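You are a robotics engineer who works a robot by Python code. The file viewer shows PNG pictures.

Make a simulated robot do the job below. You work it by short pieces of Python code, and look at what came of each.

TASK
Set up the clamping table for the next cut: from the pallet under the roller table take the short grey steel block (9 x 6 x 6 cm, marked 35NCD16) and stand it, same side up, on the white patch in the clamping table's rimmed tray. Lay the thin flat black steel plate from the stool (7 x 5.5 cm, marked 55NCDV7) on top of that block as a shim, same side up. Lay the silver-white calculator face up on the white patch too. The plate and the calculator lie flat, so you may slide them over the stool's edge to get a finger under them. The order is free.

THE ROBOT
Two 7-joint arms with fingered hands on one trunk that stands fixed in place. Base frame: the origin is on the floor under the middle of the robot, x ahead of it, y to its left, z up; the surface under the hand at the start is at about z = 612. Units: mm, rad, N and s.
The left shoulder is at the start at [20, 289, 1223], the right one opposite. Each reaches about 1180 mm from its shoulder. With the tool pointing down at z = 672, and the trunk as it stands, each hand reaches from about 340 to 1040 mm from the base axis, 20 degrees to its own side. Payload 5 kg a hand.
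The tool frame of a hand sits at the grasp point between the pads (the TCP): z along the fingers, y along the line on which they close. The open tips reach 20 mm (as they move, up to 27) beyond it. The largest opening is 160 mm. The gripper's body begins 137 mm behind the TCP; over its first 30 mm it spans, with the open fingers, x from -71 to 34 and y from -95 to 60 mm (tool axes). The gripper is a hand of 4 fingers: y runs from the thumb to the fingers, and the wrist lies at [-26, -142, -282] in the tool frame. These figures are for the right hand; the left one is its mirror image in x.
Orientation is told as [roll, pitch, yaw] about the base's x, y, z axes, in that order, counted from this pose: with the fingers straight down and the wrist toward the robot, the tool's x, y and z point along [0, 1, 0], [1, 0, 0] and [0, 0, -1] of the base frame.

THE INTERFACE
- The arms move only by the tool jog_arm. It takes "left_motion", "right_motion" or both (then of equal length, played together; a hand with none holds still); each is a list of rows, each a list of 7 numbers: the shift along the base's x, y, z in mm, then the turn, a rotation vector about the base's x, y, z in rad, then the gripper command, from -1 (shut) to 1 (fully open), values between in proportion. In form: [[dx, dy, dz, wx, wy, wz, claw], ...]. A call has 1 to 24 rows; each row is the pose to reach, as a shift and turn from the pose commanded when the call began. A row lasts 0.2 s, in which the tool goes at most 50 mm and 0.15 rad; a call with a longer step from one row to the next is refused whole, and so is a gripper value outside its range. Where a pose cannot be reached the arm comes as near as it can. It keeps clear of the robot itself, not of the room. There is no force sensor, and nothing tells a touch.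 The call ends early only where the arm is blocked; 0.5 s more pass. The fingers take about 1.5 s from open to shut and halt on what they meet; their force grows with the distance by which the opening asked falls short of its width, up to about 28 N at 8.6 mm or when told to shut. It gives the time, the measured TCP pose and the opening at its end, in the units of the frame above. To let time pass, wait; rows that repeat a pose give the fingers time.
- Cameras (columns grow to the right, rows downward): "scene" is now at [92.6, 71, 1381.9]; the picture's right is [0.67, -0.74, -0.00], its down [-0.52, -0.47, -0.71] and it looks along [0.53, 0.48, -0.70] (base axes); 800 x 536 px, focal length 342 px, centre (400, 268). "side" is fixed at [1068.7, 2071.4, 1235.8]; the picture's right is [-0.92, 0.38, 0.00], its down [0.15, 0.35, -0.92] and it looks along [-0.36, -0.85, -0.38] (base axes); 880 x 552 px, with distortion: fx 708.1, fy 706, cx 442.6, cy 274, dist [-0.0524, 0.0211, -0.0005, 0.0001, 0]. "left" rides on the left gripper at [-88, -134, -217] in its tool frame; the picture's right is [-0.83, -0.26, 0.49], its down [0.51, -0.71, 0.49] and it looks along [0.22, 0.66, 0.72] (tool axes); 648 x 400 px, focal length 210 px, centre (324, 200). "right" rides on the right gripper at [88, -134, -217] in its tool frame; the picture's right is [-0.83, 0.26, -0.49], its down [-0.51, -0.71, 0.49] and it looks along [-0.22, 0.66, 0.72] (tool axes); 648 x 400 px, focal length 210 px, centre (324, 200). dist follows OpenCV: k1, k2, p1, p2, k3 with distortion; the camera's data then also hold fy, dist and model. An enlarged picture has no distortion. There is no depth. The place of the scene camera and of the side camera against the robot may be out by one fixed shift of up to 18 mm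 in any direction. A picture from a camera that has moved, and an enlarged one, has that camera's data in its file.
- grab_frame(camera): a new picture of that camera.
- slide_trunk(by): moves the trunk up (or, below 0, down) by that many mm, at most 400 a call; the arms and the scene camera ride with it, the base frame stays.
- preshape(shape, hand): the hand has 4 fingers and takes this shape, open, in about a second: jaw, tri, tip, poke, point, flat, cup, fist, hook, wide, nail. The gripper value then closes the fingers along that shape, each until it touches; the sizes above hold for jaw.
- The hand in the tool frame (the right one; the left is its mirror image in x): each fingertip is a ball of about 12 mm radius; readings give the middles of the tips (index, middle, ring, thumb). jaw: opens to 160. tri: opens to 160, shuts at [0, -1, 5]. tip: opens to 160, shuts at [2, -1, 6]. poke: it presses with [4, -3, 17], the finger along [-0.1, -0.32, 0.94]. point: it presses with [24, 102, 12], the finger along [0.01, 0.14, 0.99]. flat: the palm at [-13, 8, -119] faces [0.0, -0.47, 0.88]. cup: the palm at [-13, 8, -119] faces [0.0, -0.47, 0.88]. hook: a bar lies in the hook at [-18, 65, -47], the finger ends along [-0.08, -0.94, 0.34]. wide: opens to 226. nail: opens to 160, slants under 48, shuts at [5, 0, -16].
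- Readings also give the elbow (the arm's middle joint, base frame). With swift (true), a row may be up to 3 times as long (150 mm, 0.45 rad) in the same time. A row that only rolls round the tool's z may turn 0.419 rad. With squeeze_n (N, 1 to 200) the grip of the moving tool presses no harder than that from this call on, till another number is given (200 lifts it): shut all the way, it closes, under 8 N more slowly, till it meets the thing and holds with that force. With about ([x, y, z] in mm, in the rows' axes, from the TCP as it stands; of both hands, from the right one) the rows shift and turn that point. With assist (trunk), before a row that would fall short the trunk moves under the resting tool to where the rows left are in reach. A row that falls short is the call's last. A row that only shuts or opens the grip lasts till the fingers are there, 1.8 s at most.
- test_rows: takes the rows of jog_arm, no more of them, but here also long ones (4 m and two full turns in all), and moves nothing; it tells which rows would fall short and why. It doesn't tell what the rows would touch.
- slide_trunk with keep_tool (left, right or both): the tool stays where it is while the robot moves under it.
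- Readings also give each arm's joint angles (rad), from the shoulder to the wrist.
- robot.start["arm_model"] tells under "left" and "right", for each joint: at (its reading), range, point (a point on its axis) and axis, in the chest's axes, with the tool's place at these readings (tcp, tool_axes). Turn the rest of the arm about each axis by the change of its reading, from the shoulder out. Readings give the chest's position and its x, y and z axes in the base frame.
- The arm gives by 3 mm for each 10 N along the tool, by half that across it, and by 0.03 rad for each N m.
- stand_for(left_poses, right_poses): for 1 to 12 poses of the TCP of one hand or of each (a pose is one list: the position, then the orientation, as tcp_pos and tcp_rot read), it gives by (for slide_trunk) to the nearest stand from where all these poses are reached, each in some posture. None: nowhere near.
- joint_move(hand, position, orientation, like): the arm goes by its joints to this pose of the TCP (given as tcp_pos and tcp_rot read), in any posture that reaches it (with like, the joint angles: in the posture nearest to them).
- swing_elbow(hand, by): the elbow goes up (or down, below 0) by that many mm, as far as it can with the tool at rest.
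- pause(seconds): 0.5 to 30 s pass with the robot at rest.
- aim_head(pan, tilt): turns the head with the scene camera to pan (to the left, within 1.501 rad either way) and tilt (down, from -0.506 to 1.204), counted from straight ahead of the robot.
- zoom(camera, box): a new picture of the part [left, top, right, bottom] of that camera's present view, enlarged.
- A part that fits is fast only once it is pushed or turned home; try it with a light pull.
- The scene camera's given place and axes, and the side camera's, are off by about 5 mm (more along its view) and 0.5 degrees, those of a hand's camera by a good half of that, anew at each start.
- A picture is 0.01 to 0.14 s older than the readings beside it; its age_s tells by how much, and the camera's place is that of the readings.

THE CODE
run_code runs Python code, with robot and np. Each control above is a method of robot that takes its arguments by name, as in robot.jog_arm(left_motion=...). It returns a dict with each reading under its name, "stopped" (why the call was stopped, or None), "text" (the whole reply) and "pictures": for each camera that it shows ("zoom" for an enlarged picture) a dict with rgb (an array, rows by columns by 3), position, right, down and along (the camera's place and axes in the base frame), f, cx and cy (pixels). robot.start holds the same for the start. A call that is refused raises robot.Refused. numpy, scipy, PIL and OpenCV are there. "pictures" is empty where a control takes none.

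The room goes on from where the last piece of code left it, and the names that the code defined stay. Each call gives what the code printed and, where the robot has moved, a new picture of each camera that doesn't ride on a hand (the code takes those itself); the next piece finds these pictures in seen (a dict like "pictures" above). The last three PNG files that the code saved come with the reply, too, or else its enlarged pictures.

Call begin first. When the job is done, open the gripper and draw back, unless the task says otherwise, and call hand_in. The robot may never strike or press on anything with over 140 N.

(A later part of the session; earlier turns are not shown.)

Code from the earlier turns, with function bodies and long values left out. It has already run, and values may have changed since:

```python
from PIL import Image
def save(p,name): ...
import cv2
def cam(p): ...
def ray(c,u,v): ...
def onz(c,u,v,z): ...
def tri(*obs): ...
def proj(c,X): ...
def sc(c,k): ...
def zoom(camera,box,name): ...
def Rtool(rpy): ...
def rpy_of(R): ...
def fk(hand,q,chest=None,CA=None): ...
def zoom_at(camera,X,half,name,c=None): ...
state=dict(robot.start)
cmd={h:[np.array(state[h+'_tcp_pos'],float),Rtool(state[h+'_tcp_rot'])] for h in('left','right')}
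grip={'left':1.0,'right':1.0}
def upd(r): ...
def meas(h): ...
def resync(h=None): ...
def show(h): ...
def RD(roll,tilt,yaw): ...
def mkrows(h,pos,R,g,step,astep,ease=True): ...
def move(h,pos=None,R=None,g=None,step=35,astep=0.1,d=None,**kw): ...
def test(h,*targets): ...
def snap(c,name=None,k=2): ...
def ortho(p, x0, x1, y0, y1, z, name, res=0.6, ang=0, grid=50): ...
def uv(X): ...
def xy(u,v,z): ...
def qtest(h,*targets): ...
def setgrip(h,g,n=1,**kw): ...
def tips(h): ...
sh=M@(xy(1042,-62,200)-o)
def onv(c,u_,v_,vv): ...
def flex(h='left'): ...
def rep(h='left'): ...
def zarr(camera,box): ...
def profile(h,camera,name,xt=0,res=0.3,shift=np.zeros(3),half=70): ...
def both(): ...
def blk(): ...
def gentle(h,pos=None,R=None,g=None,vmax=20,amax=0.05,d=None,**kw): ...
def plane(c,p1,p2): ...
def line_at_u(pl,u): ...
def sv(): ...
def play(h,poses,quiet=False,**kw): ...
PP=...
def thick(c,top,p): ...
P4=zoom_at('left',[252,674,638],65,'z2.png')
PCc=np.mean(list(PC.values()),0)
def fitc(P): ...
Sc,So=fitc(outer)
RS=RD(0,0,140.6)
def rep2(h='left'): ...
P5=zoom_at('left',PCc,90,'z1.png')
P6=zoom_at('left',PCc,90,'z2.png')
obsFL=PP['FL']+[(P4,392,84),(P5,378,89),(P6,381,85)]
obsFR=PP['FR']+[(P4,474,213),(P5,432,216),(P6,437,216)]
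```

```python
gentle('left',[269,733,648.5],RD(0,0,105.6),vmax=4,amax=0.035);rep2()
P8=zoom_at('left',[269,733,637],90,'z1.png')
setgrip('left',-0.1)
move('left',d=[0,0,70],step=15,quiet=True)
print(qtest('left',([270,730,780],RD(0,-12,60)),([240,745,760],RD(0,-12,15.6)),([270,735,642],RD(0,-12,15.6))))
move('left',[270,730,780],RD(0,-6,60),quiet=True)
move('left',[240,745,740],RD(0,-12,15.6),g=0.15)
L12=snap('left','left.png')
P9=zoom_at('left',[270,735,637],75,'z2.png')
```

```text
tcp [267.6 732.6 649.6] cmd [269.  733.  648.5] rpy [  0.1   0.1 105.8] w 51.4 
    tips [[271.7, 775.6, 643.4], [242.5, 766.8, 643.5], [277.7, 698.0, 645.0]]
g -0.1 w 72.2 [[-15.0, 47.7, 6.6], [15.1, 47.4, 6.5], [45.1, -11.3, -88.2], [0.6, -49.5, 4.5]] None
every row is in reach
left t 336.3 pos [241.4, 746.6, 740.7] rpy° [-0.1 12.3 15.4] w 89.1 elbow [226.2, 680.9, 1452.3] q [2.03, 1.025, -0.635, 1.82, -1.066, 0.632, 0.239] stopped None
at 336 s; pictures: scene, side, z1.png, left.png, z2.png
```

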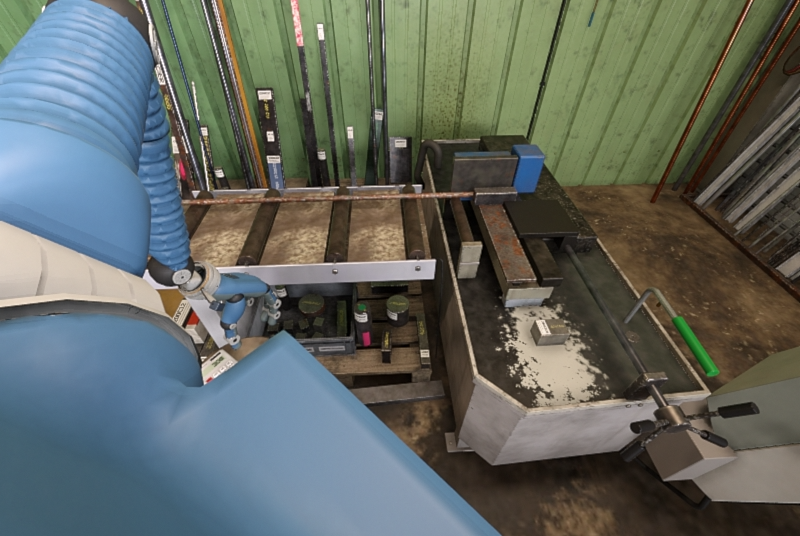

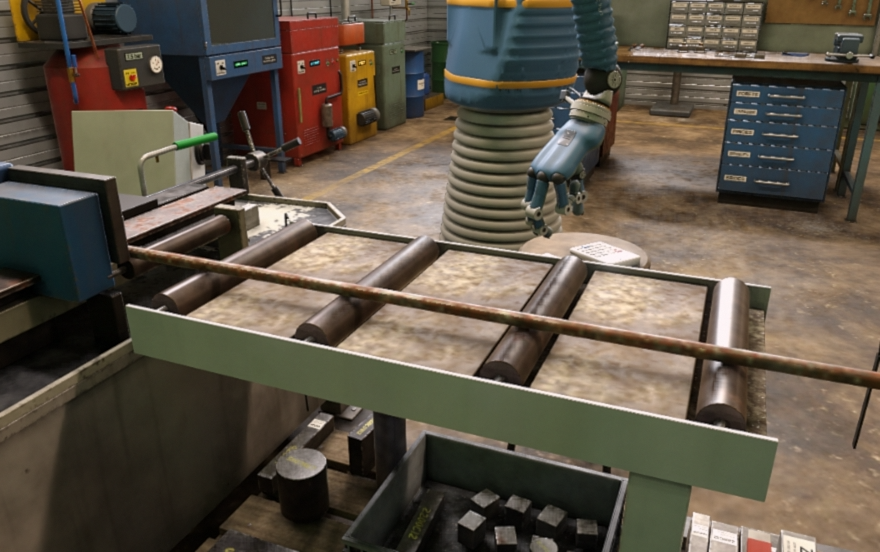

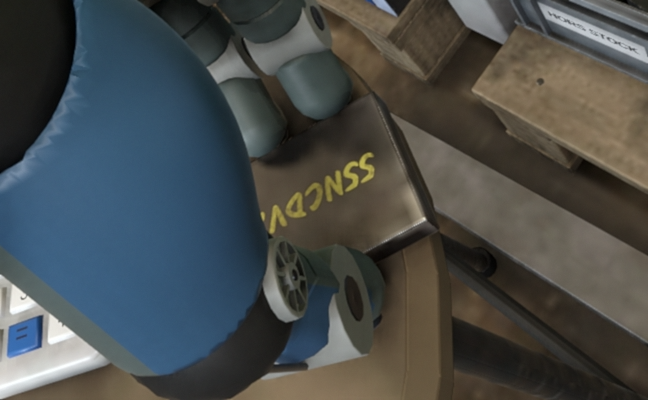

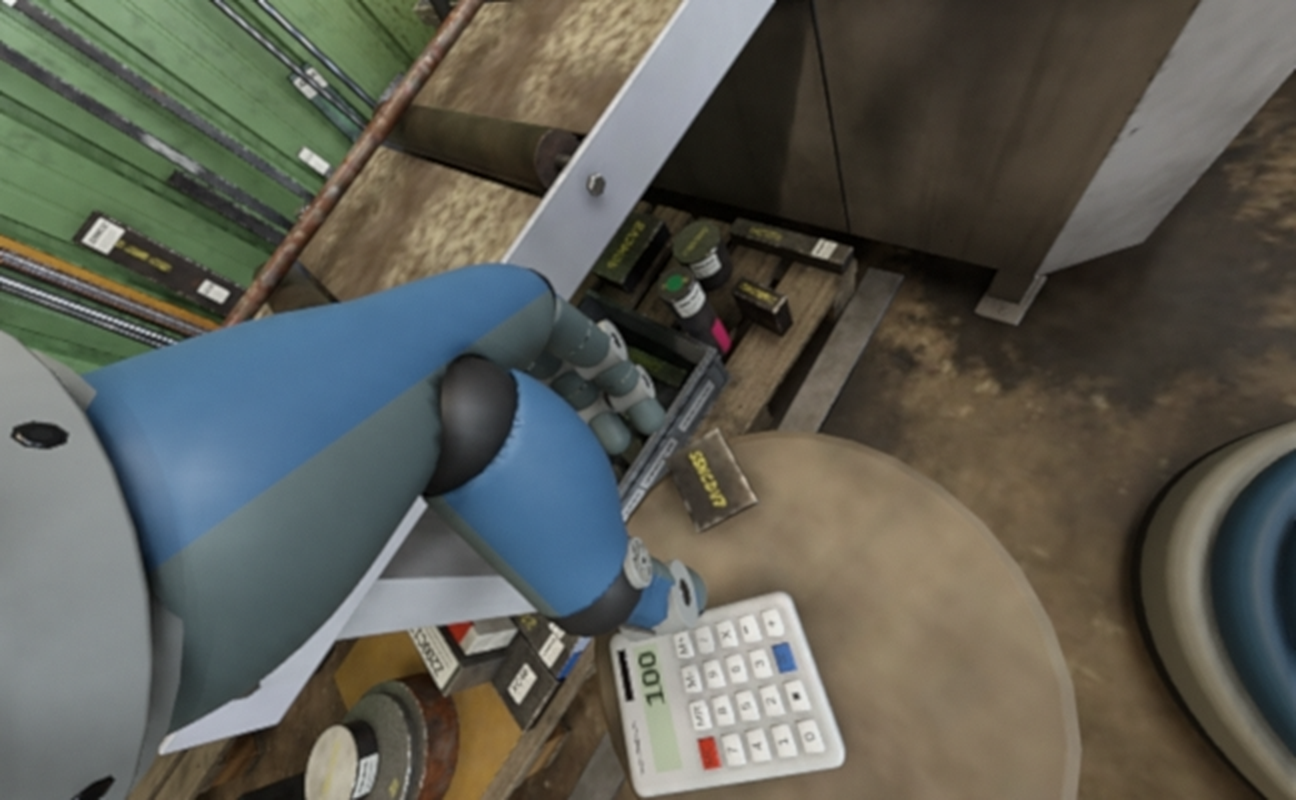

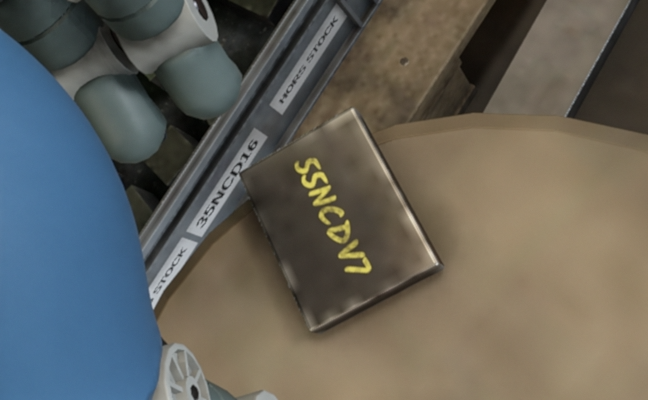

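```python
print('FL',tri((P9,240,173),(P8,372,93)),'FR',tri((P9,353,108),(P8,428,221)))
Q={k:onz(P9,*p,637.5) for k,p in {'FL':(240,173),'FR':(353,108),'NR':(441,265),'NL':(310,329)}.items()}
for k in Q: print(k,Q[k])
Qc=np.mean(list(Q.values()),0);qa=np.arctan2(*(Q['FL']+Q['FR']-Q['NL']-Q['NR'])[[1,0]]);print(Qc,np.degrees(qa),np.linalg.norm(Q['FL']-Q['FR']),np.linalg.norm(Q['FL']-Q['NL']))
ax=np.array([np.cos(qa),np.sin(qa),0]);lt=np.array([-np.sin(qa),np.cos(qa),0])
for nm,p,z in [('flat',(390,141),627.5),('flat',(485,127),627.5),('flat',(240,222),627.5),('flat',(165,315),627.5),('outer',(378,130),622),('outer',(245,203),622)]:
    X=onz(P9,*p,z)-Qc;print(nm,round(X@ax,1),round(X@lt,1))
C4=zoom('left',[270,270,480,400],'z1.png')
```

```text
FL (array([290.1, 770.2, 635.1]), array([1.1, 1.1])) FR (array([305.6, 718. , 633.3]), array([1., 1.]))
FL [289.  768.2 637.5]
FR [303.9 716.1 637.5]
NR [236.8 695.8 637.5]
NL [223.  749.2 637.5]
[263.2 732.3 637.5] 16.490645060292245 54.203721152493486 68.7120781420254
flat 18.2 -32.6
flat 4.1 -67.1
flat 20.1 38.7
flat 1.1 85.2
outer 26.7 -30.0
outer 28.2 34.8
at 336 s; pictures: z1.png
```

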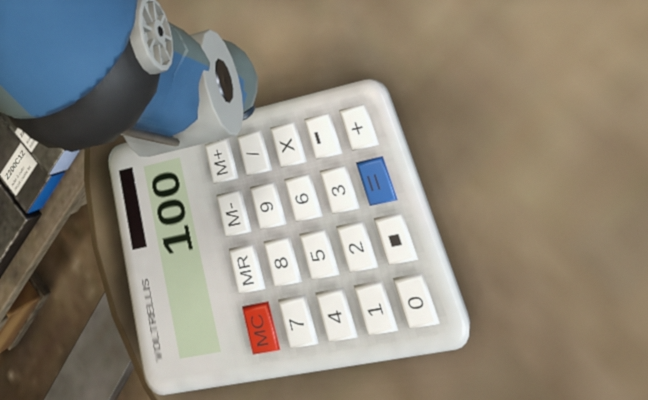

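```python
RQ=RD(0,-9.5,16.5)
T0=np.array([264.3,733,0])+ax*0.9
move('left',T0+[0,0,700],RQ,g=0.05,step=15,quiet=True)
gentle('left',T0+[0,0,660],RQ,vmax=10);rep2()
P10=zoom_at('left',Qc,90,'z1.png')
for z in [645,640,637,634]:
    gentle('left',T0+[0,0,z],RQ,vmax=4);rep2()
print((tips('left')-Qc)@np.array([ax,lt,[0,0,1]]).T)
P11=zoom_at('left',Qc,90,'z2.png')
```

```text
tcp [265.2 734.7 661.9] cmd [265.2 733.3 660. ] rpy [-0.3  9.5 16.2] w 83.8 
    tips [[319.6, 735.1, 647.1], [311.5, 764.1, 647.3], [212.3, 719.3, 666.8]]
tcp [265.6 732.5 647.1] cmd [265.2 733.3 645. ] rpy [-0.3  9.5 16.3] w 83.8 
    tips [[320.0, 733.0, 632.3], [311.8, 761.9, 632.5], [212.8, 717.0, 652.0]]
tcp [266.1 733.8 641.2] cmd [265.2 733.3 640. ] rpy [-0.3  9.5 16.3] w 83.8 
    tips [[320.5, 734.3, 626.4], [312.3, 763.2, 626.6], [213.3, 718.3, 646.1]]
tcp [266.3 733.3 637.4] cmd [265.2 733.3 637. ] rpy [-0.3  9.5 16.3] w 83.8 
    tips [[320.7, 733.8, 622.6], [312.5, 762.7, 622.8], [213.5, 717.8, 642.3]]
tcp [266.4 733.9 636.3] cmd [265.2 733.3 634. ] rpy [-0.3 10.  16.3] w 84.5 
    tips [[320.7, 734.3, 621.0], [312.5, 763.3, 621.3], [213.0, 718.3, 642.9]]
[[ 55.7 -14.4 -16.5]
 [ 56.1  15.7 -16.2]
 [  8.   46.2  85.5]
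 [-52.    0.8   5.4]]
at 344 s; pictures: scene, side, z1.png, z2.png
```

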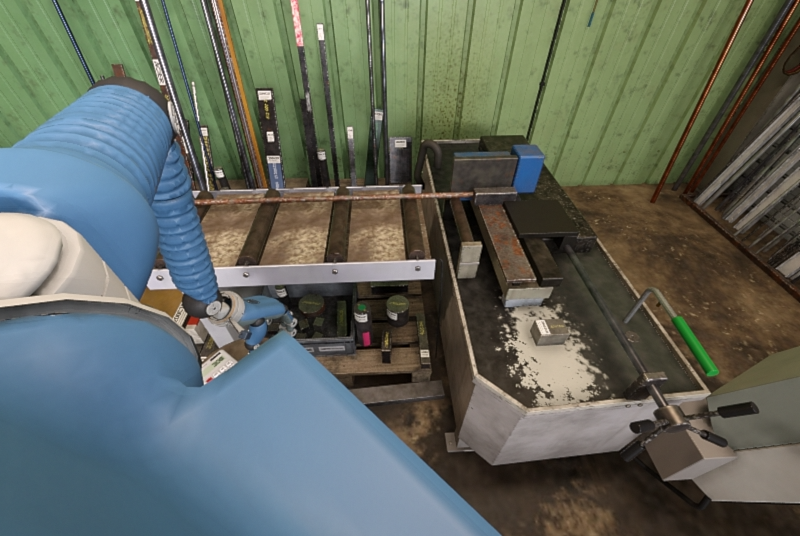

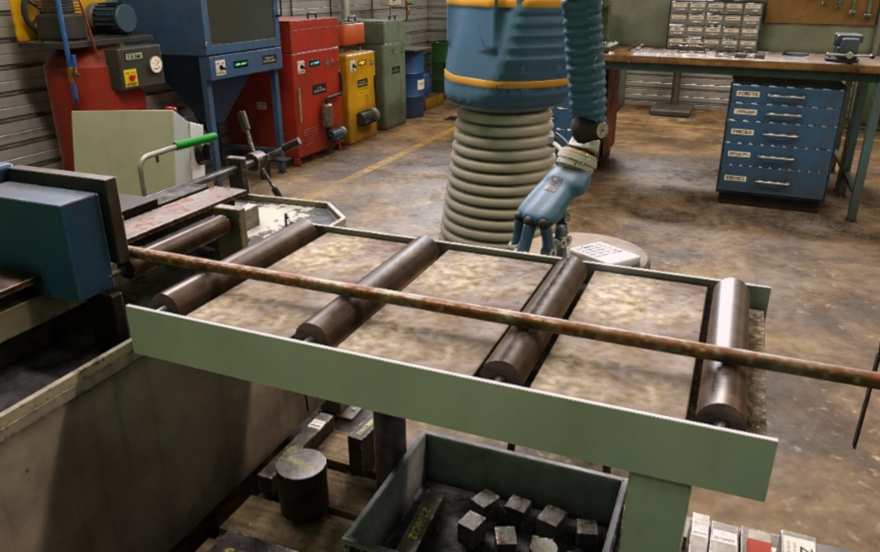

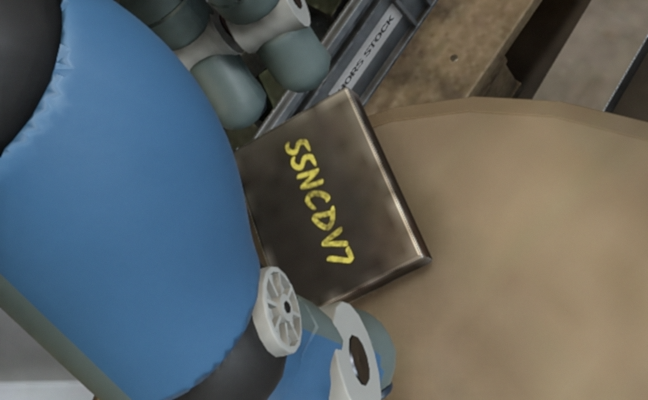

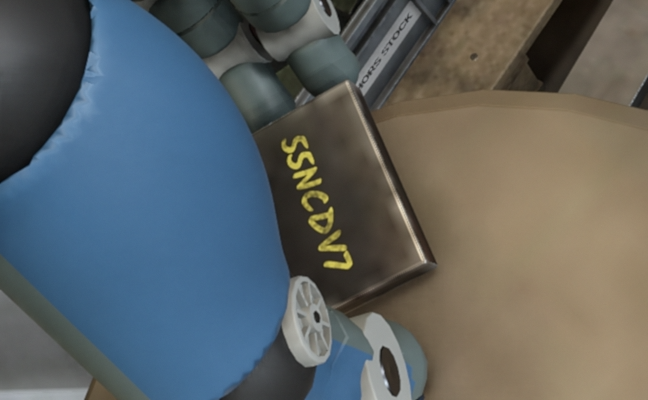

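```python
RQ=RD(0,-8.2,16.5)
T0=np.array([264.3,733,0])+ax*0.2
gentle('left',T0+[0,0,636],RQ,vmax=2,amax=0.01);rep2()
def pl(): return zarr('left',[270,180,432,330])['rgb']
ims=[]
setgrip('left',-1,squeeze_n=5);setgrip('left',-1,n=2,squeeze_n=5);rep2();ims.append(pl())
setgrip('left',-1,n=4,squeeze_n=20);rep2();ims.append(pl())
gentle('left',d=[0,0,8],vmax=2);rep2();ims.append(pl())
gentle('left',d=-ax*12+[0,0,12],vmax=3);rep2();ims.append(pl())
Image.fromarray(np.vstack([np.hstack(ims[:2]),np.hstack(ims[2:])])).save('z1.png')
zoom('side',[490,215,590,278],'z3.png');
```

```text
tcp [265.  734.  638.4] cmd [264.5 733.1 636. ] rpy [-0.2  8.6 16.7] w 84.5 
    tips [[319.6, 734.9, 624.4], [311.2, 763.8, 624.7], [211.8, 717.3, 641.7]]
g -1 w 68.8 [[-15.0, 45.4, 6.4], [15.1, 46.1, 6.0], [45.6, -8.2, -101.6], [0.1, -49.4, 4.3]] None
g -1 w 66.4 [[-15.5, 44.3, 6.6], [15.1, 46.1, 6.0], [45.6, -8.2, -101.6], [0.7, -49.0, 4.6]] None
tcp [263.3 734.7 640.2] cmd [264.5 733.1 636. ] rpy [-0.2  8.9 16.5] w 66.4 
    tips [[308.7, 732.0, 626.8], [301.8, 761.8, 627.1], [216.0, 721.4, 643.3]]
g -1 w 64.8 [[-14.8, 43.8, 5.8], [14.5, 43.7, 5.8], [45.0, -6.9, -103.3], [-0.3, -46.6, 5.1]] None
tcp [263.5 734.8 640.1] cmd [264.5 733.1 636. ] rpy [-0.4  9.2 16.4] w 64.8 
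    tips [[308.3, 732.5, 627.5], [299.9, 760.6, 627.3], [218.7, 721.3, 642.5]]
tcp [262.3 734.9 642.9] cmd [264.5 733.1 644. ] rpy [-0.3  8.3 16.5] w 64.6 
    tips [[307.3, 732.8, 630.9], [298.8, 760.8, 630.8], [217.5, 721.3, 644.5]]
tcp [252.9 731.3 655.9] cmd [253.  729.7 656. ] rpy [-0.3  8.1 16.5] w 63.3 
    tips [[298.9, 729.3, 643.9], [288.8, 756.9, 643.9], [208.5, 717.1, 657.3]]
at 353 s; pictures: scene, side, z1.png, z3.png
```

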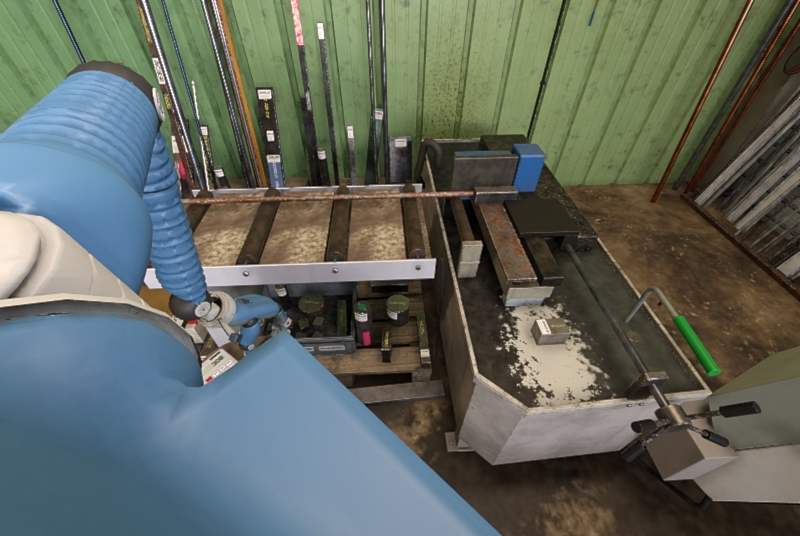

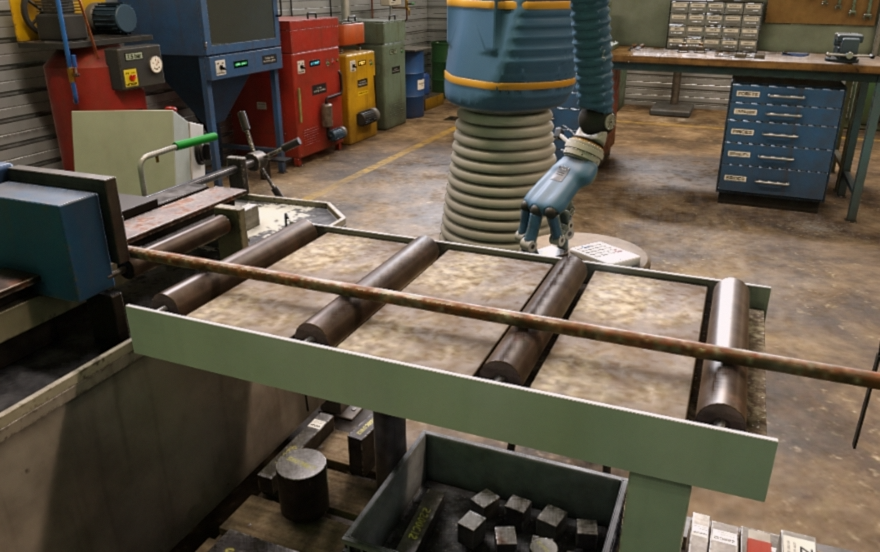

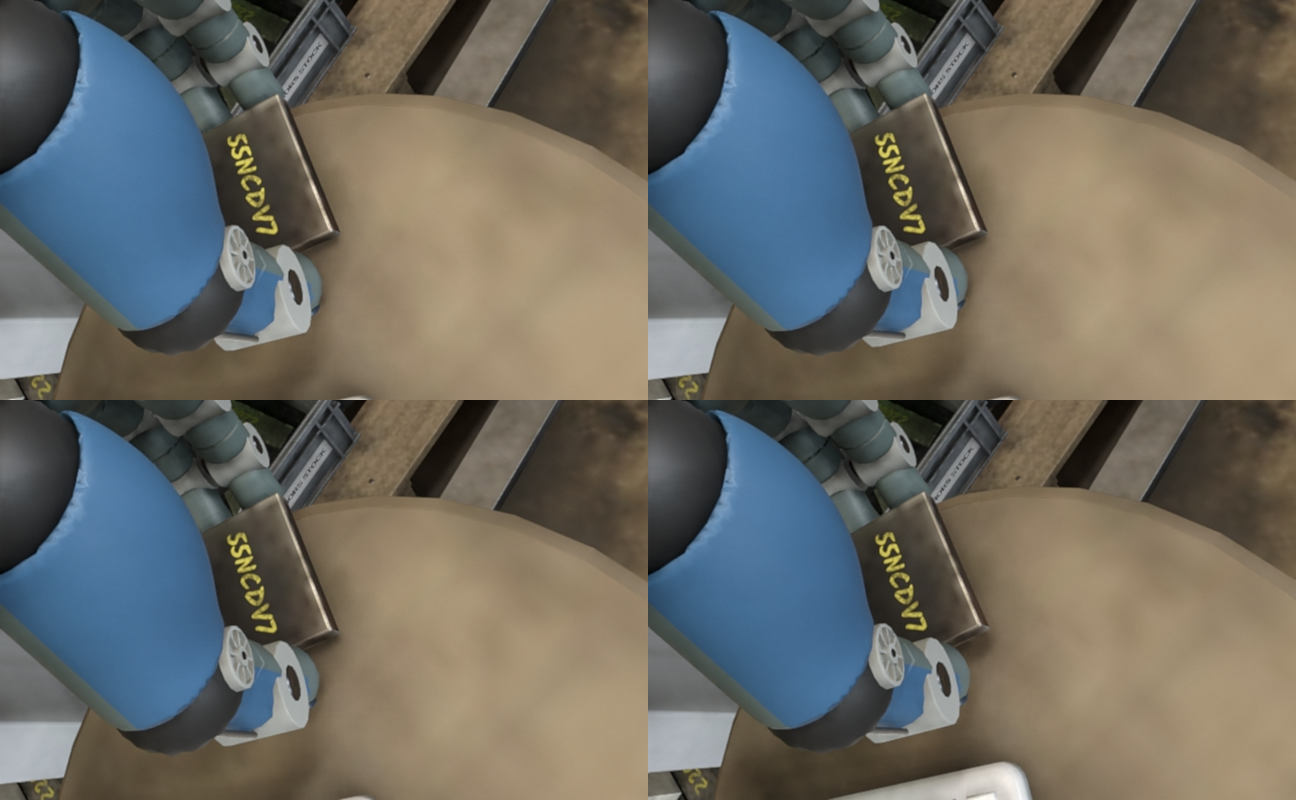

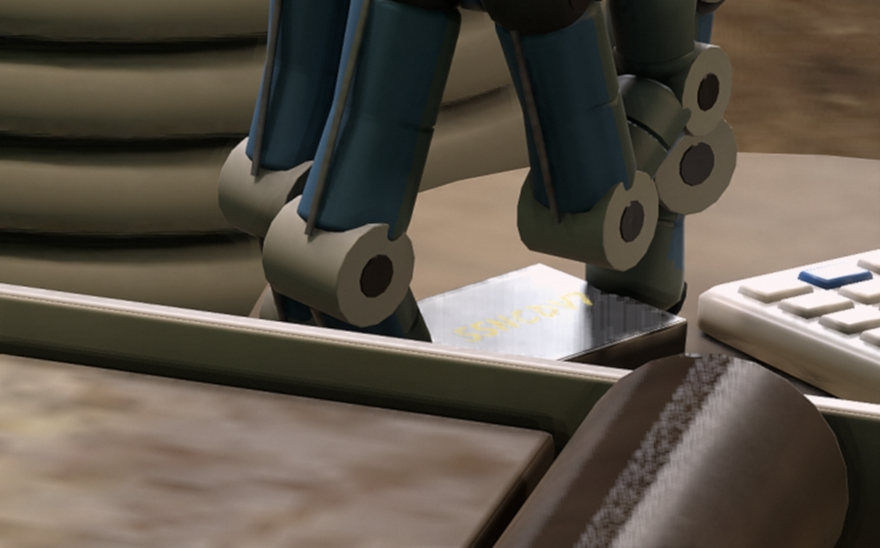

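```python
def pl2(): return zarr('left',[320,220,401,300])['rgb']
ims=[pl2()]
gentle('left',d=-ax*10,vmax=3)
upd(robot.pause(seconds=6));print(state['left_grip_width']);ims.append(pl2())
move('left',d=[0,0,30],step=15,quiet=True);move('left',d=[0,0,-30],step=15,quiet=True);print(state['left_grip_width']);ims.append(pl2())
upd(robot.pause(seconds=6));print(state['left_grip_width']);ims.append(pl2());rep2()
Image.fromarray(np.vstack([np.hstack(ims[:2]),np.hstack(ims[2:])])).save('z1.png')
zoom('side',[500,215,600,278],'z3.png');
```

```text
63.4
63.6
62.4
tcp [242.7 729.1 657.4] cmd [243.4 726.8 656. ] rpy [-0.3  8.3 16.5] w 62.4 
    tips [[287.9, 727.0, 645.2], [278.4, 756.3, 645.0], [197.3, 716.9, 659.9]]
at 368 s; pictures: scene, side, z1.png, z3.png
```

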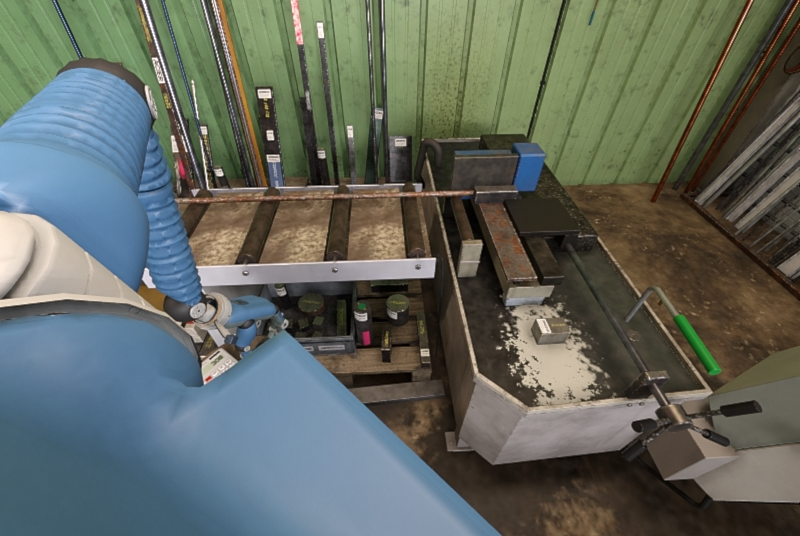

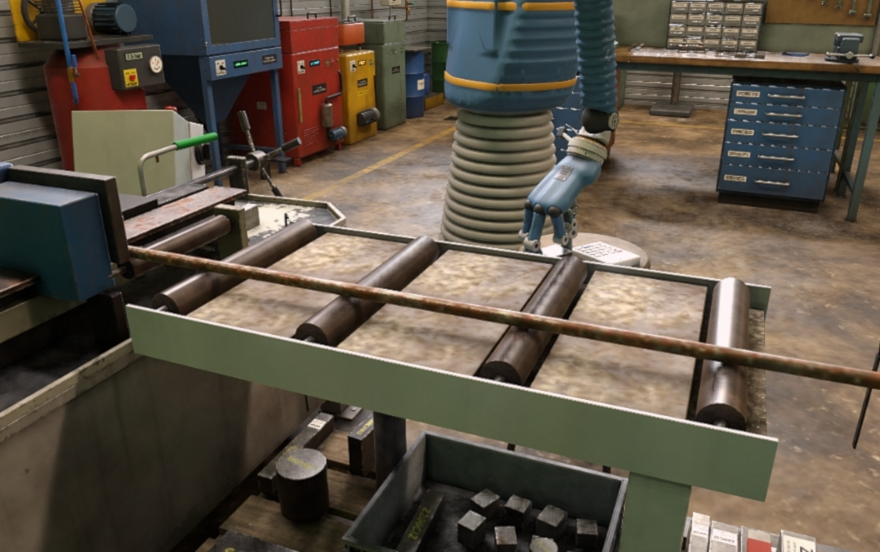

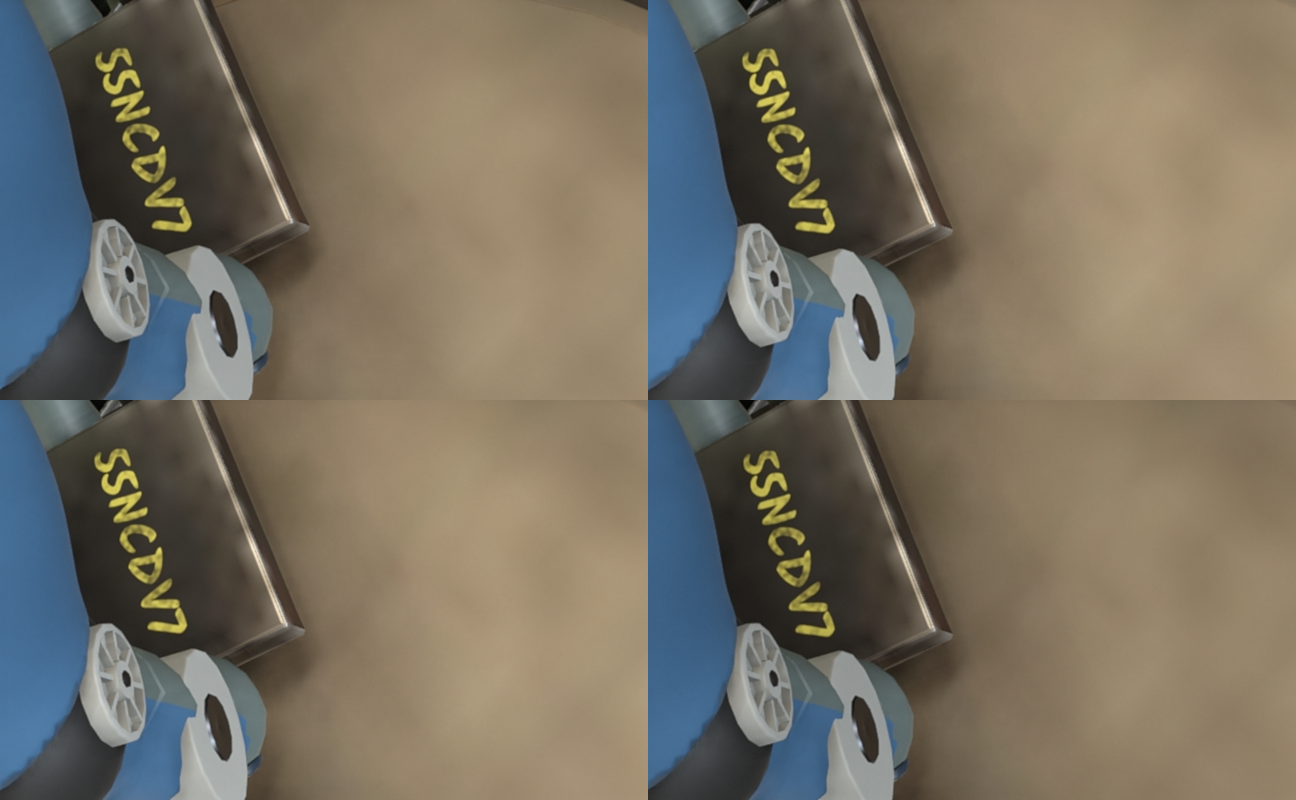

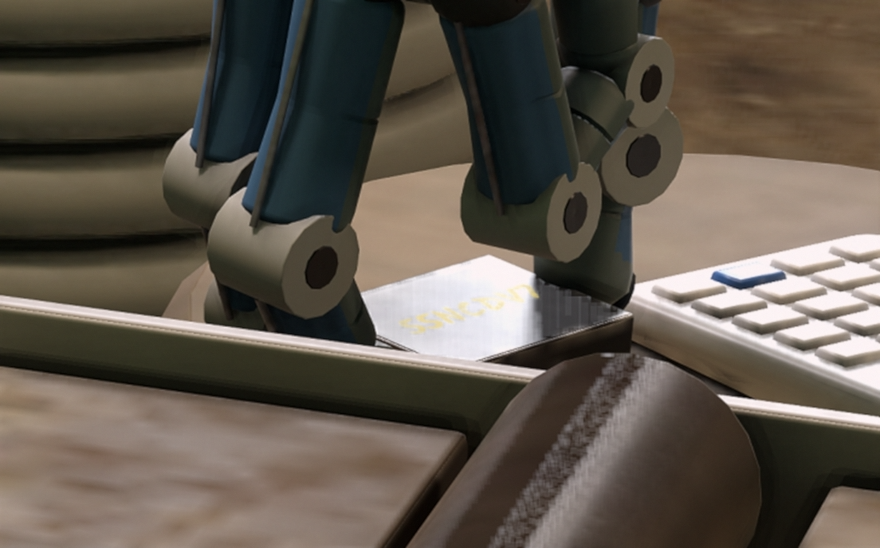

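```python
print(qtest('left',([238,700,664],RD(0,0,40)),([215,630,664],RD(0,8,120)),([205,600,650],RD(0,13,120))))
ok=gentle('left',[238,710,664],RD(0,-2,25),vmax=8,amax=0.05);print(state['left_grip_width'])
ok=ok and gentle('left',[213,615,662],RD(0,8,120),vmax=14,amax=0.115);rep2()
Q1=zoom('left',[270,180,486,330],'z1.png')
zoom('side',[490,205,590,268],'z3.png');
```

```text
every row is in reach
62.5
tcp [212.2 617.4 662.9] cmd [213. 615. 662.] rpy [  0.2  -7.9 119.7] w 61.7 
    tips [[202.9, 663.4, 663.0], [177.2, 645.9, 662.7], [235.1, 577.6, 651.7]]
at 375 s; pictures: scene, side, z1.png, z3.png
```

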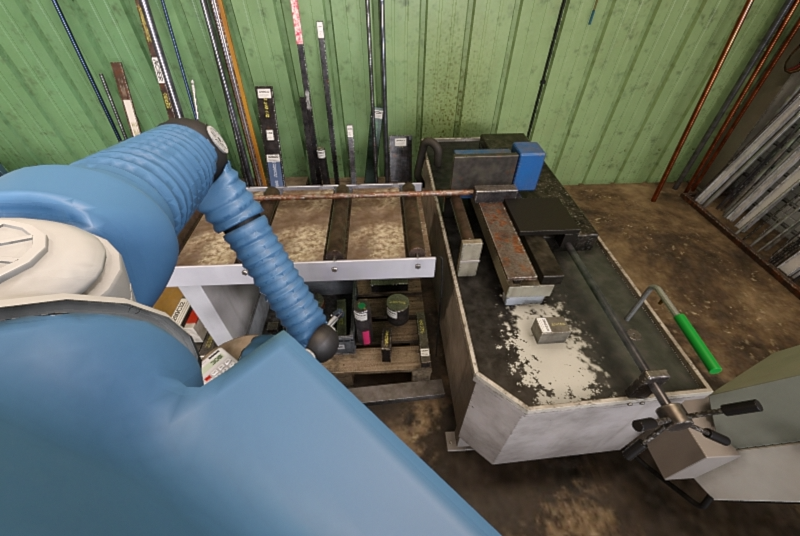

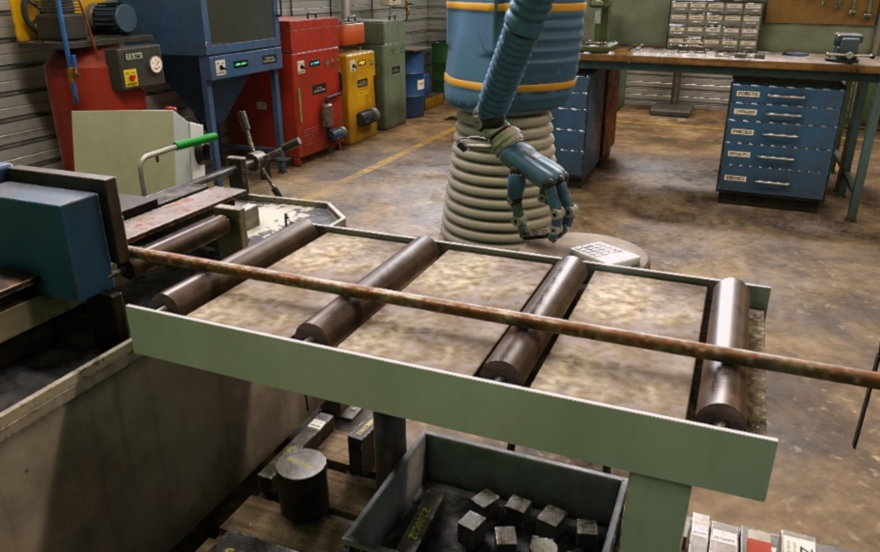

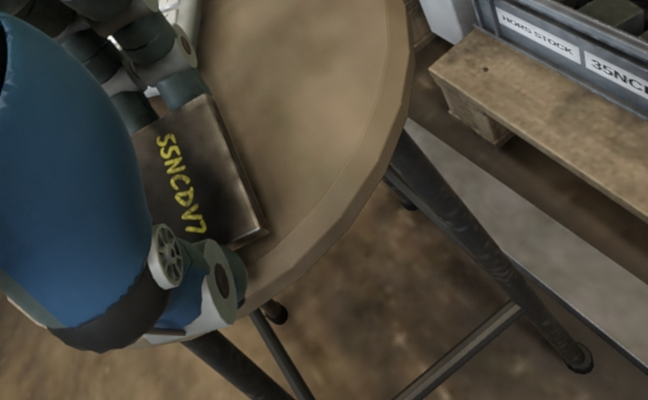

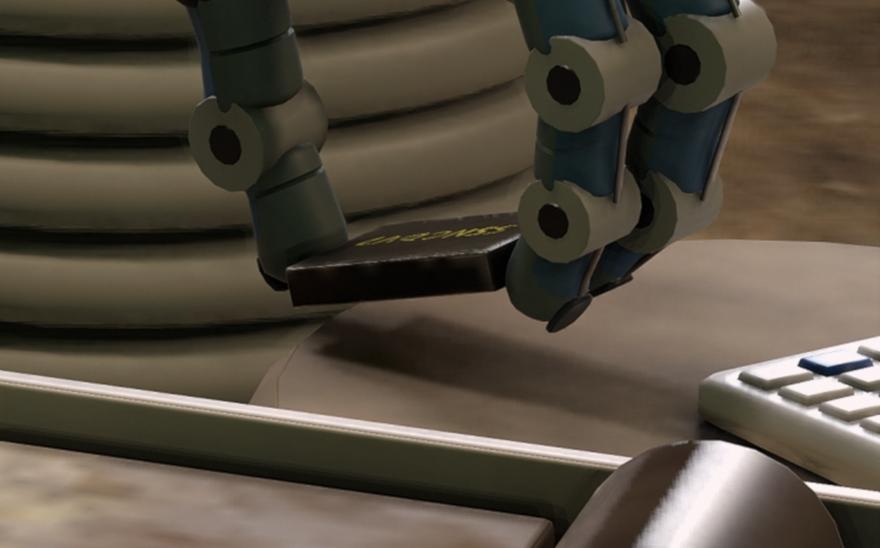

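```python
ax=np.array([np.cos(np.radians(120)),np.sin(np.radians(120)),0]);lt=np.array([-ax[1],ax[0],0])
Tm=meas('left')[0]
def loc(X): return np.array([(X-Tm)@ax,(X-Tm)@lt,X[2]])
ZD2=zoom('side',[490,205,590,268],'z3.png');ZD2=dict(ZD2,position=ZD2['position']+sh)
for nm,a,b in [('NRb',(270,231),(294,305)),('NRt',(261,228),(288,267)),('FRt',(204,94),(487,254))]:
    X,e=tri((Q1,*a),(ZD2,*b));print(nm,loc(X),e)
    o,d=ray(Q1,*a);t=(-27.5-(o-Tm)@lt)/(d@lt);print('   by lateral plane',loc(o+d*t))
E=np.array([onz(Q1,*p,627.5) for p in [(250,272),(290,235),(335,182),(372,105),(388,40)]]);print(np.array([loc(e) for e in E]))
print([round(np.linalg.norm(e[:2]-Sc),1) for e in E],loc(np.r_[Sc,0]))
print(np.array([loc(t) for t in tips('left')]))
```

```text
NRb [-34.  -25.3 640.4] [2.3 2.3]
   by lateral plane [-37.2 -27.5 642.3]
NRt [-37.  -24.9 651.1] [2.4 2.4]
   by lateral plane [-40.9 -27.5 653.9]
FRt [ 29.4 -26.3 670. ] [1.3 1.3]
   by lateral plane [ 27.  -27.5 670.8]
[[ -42.1   -8.1  627.5]
 [ -34.9  -31.6  627.5]
 [ -21.7  -60.4  627.5]
 [   5.9  -92.8  627.5]
 [  36.5 -117.1  627.5]]
[np.float64(151.2), np.float64(149.9), np.float64(150.0), np.float64(149.0), np.float64(151.1)] [107.1  16.5   0. ]
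[[ 44.4 -15.  663. ]
 [ 42.2  16.  662.7]
 [-20.9  44.8 764.4]
 [-45.9   0.  651.7]]
at 375 s; pictures: z3.png
```

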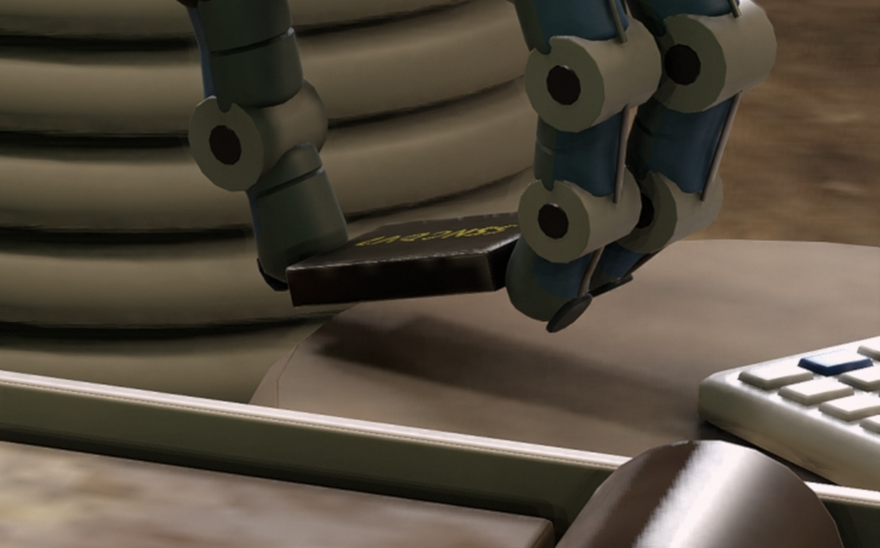

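```python
T=tips('left')
print(proj(ZD2,T[0]),proj(ZD2,T[3]))
sm=[]
for t,p in [(T[0],(548,278)),(T[3],(303,246))]:
    o,d=ray(ZD2,*p);M=np.eye(3)-np.outer(d,d);sm.append(M@(t-o))
print(sm);sh2=sh+np.mean(sm,0)
ZD3=dict(ZD2,position=ZD2['position']+np.mean(sm,0))
for nm,a,b in [('NRb',(270,231),(294,305)),('NRt',(261,228),(288,267)),('FRt',(204,94),(487,254)),('FRb',None,(494,291))]:
    if a: X,e=tri((Q1,*a),(ZD3,*b));print(nm,loc(X),e)
    o,d=ray(ZD3,*b);t=(-27.5-(o-Tm)@lt)/(d@lt);print('   side by lateral plane',loc(o+d*t))
print(state['left_grip_width'])
```

```text
[549.  281.1] [299.5 240.8]
[array([-0.1,  0.4, -0.8]), array([ 0.7, -1. ,  1.4])]
NRb [-34.3 -25.5 640.7] [2.2 2.2]
   side by lateral plane [-31.  -27.5 643.2]
NRt [-37.3 -25.1 651.5] [2.4 2.4]
   side by lateral plane [-33.6 -27.5 654.3]
FRt [ 29.  -26.4 670.4] [1.3 1.3]
   side by lateral plane [ 30.7 -27.5 672. ]
   side by lateral plane [ 33.6 -27.5 661.6]
61.7
at 375 s; pictures: none, as the robot has not moved
```

```python
ims=[]
def sv2(): ims.append(cv2.resize(zarr('side',[500,220,580,270])['rgb'],(648,404)))
base=cmd['left'][0]-ax*16+lt*12
gentle('left',np.r_[base[:2],656],vmax=6);rep2()
gentle('left',np.r_[base[:2],647],vmax=3);rep2();sv2()
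setgrip('left',-1,n=3,squeeze_n=6);rep2();sv2()
gentle('left',np.r_[base[:2],643],RD(0,9.5,120),vmax=1.5,amax=0.01);rep2();sv2()
gentle('left',np.r_[base[:2],641],RD(0,10.5,120),vmax=1.5,amax=0.01);rep2();sv2()
Image.fromarray(np.vstack([np.hstack(ims[:2]),np.hstack(ims[2:])])).save('z1.png')
Q1=zoom('left',[270,180,486,330],'z2.png')
```

```text
tcp [210.9 595.5 657.5] cmd [210.6 595.1 656. ] rpy [  0.2  -7.9 119.7] w 61.7 
    tips [[201.6, 641.5, 657.6], [175.9, 624.0, 657.4], [233.8, 555.7, 646.3]]
tcp [210.6 593.6 649.8] cmd [210.6 595.1 647. ] rpy [  0.3  -7.8 119.6] w 61.7 
    tips [[201.5, 639.6, 649.8], [175.7, 622.2, 649.6], [233.4, 553.8, 638.6]]
g -1 w 62.8 [[-16.3, 43.7, 6.8], [14.6, 43.8, 7.2], [45.0, -6.9, -103.3], [-0.2, -47.0, 4.8]] None
tcp [210.1 593.8 649.5] cmd [210.6 595.1 647. ] rpy [  0.3  -7.7 119.6] w 62.8 
    tips [[202.4, 640.3, 648.5], [175.4, 625.1, 648.3], [233.0, 554.0, 638.4]]
tcp [210.6 595.4 645.7] cmd [210.6 595.1 643. ] rpy [  0.3  -9.3 120.1] w 64.9 
    tips [[200.9, 642.1, 647.2], [174.7, 626.0, 646.4], [233.6, 556.0, 633.3]]
tcp [210.5 595.4 644.3] cmd [210.6 595.1 641. ] rpy [ -0.2 -10.3 120. ] w 65.1 
    tips [[201.0, 642.1, 646.6], [175.0, 627.6, 646.0], [233.4, 556.2, 631.2]]
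at 381 s; pictures: scene, side, z1.png, z2.png
```

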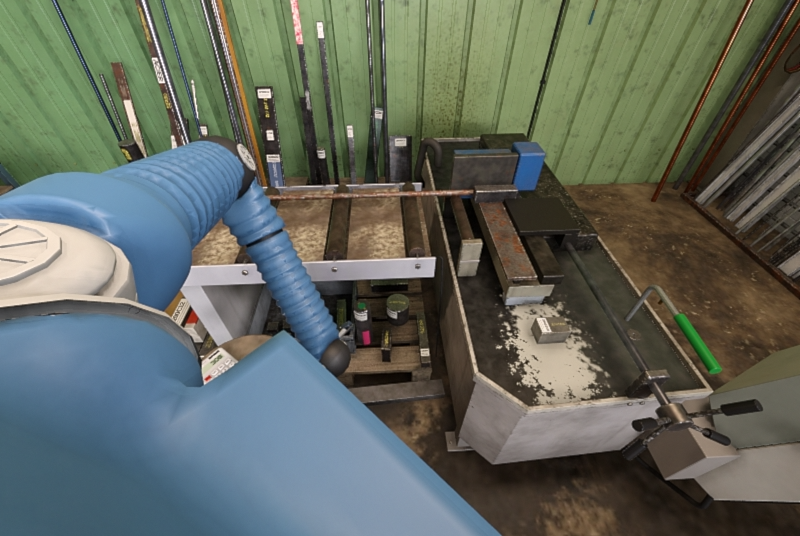

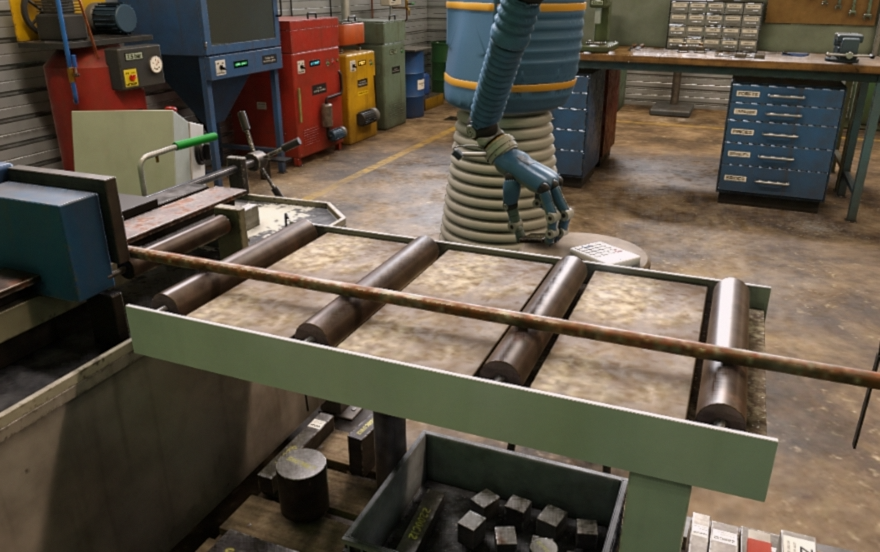

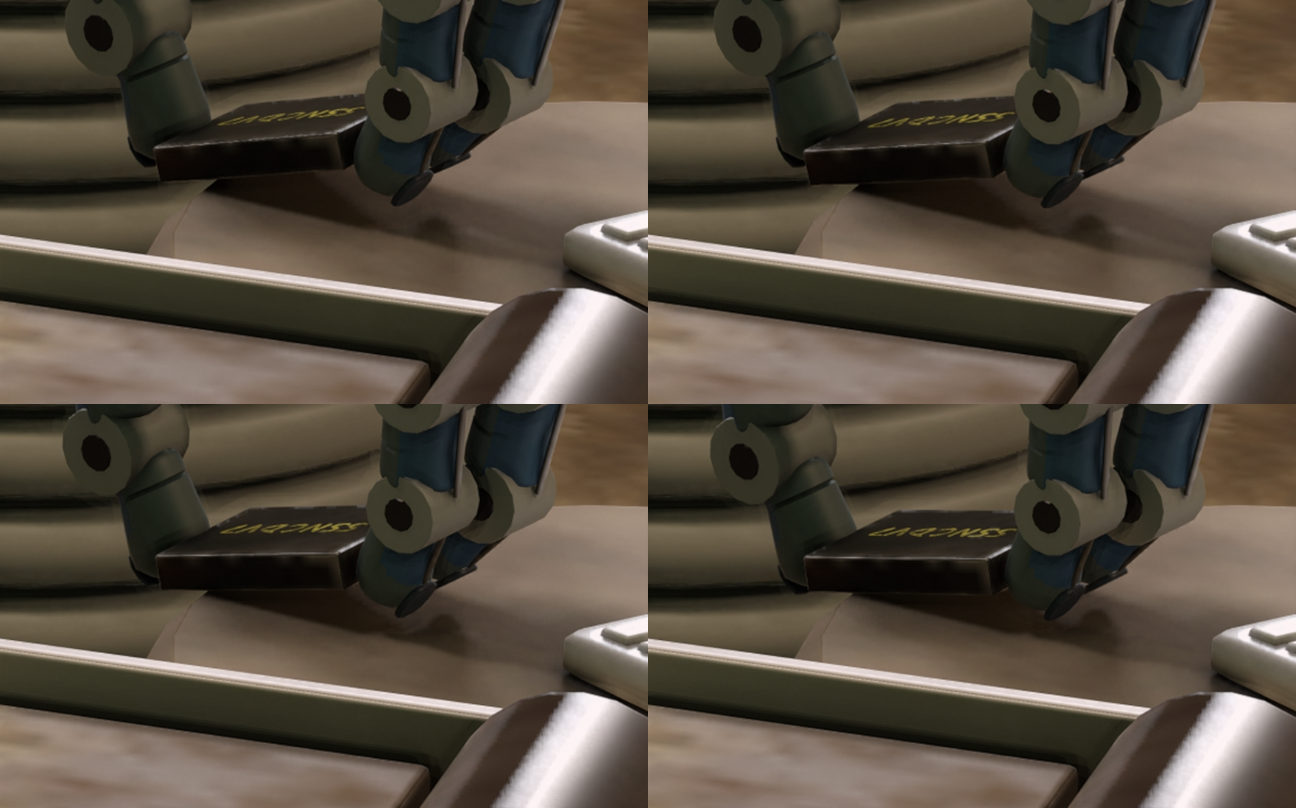

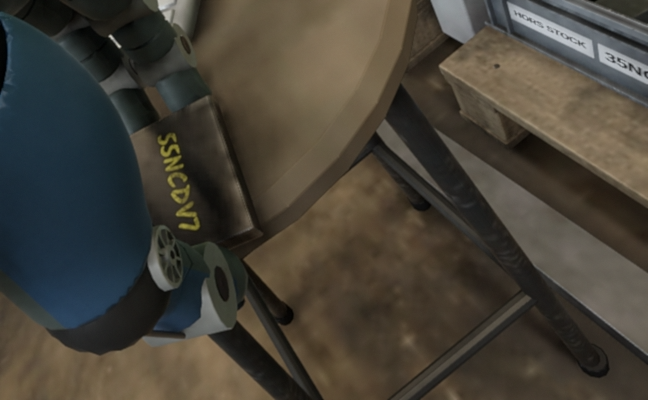

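```python
ims=[]
setgrip('left',-1,n=4,squeeze_n=20);rep2()
gentle('left',np.r_[base[:2],660],vmax=4);print(state['left_grip_width'])
gentle('left',np.r_[(base+ax*30)[:2],665],RD(0,3,120),vmax=6,amax=0.03);print(state['left_grip_width']);sv2();a=pl2()
upd(robot.pause(seconds=8));print(state['left_grip_width'])
for i in range(2):
    move('left',d=[0,0,30],step=15,quiet=True);move('left',d=[0,0,-30],step=15,quiet=True);print(state['left_grip_width'])
upd(robot.pause(seconds=8));print(state['left_grip_width']);sv2();b=pl2();rep2()
Image.fromarray(np.vstack([np.hstack(ims[:2]),np.hstack([a,b])])).save('z1.png')
```

```text
g -1 w 62.9 [[-15.1, 42.2, 6.4], [15.9, 44.6, 7.5], [44.3, -6.1, -103.0], [-0.7, -46.4, 4.7]] None
tcp [208.6 595.7 643.8] cmd [210.6 595.1 641. ] rpy [ -0.1 -10.4 120. ] w 62.9 
    tips [[200.3, 640.2, 645.1], [172.2, 626.9, 644.4], [231.6, 557.3, 630.8]]
63.0
61.9
62.6
62.6
62.6
62.6
tcp [195.4 620.6 665.9] cmd [195.6 621.1 665. ] rpy [  0.   -3.  119.7] w 62.6 
    tips [[187.4, 665.0, 661.7], [160.4, 651.2, 662.2], [218.3, 579.9, 659.4]]
at 405 s; pictures: scene, side, z1.png
```

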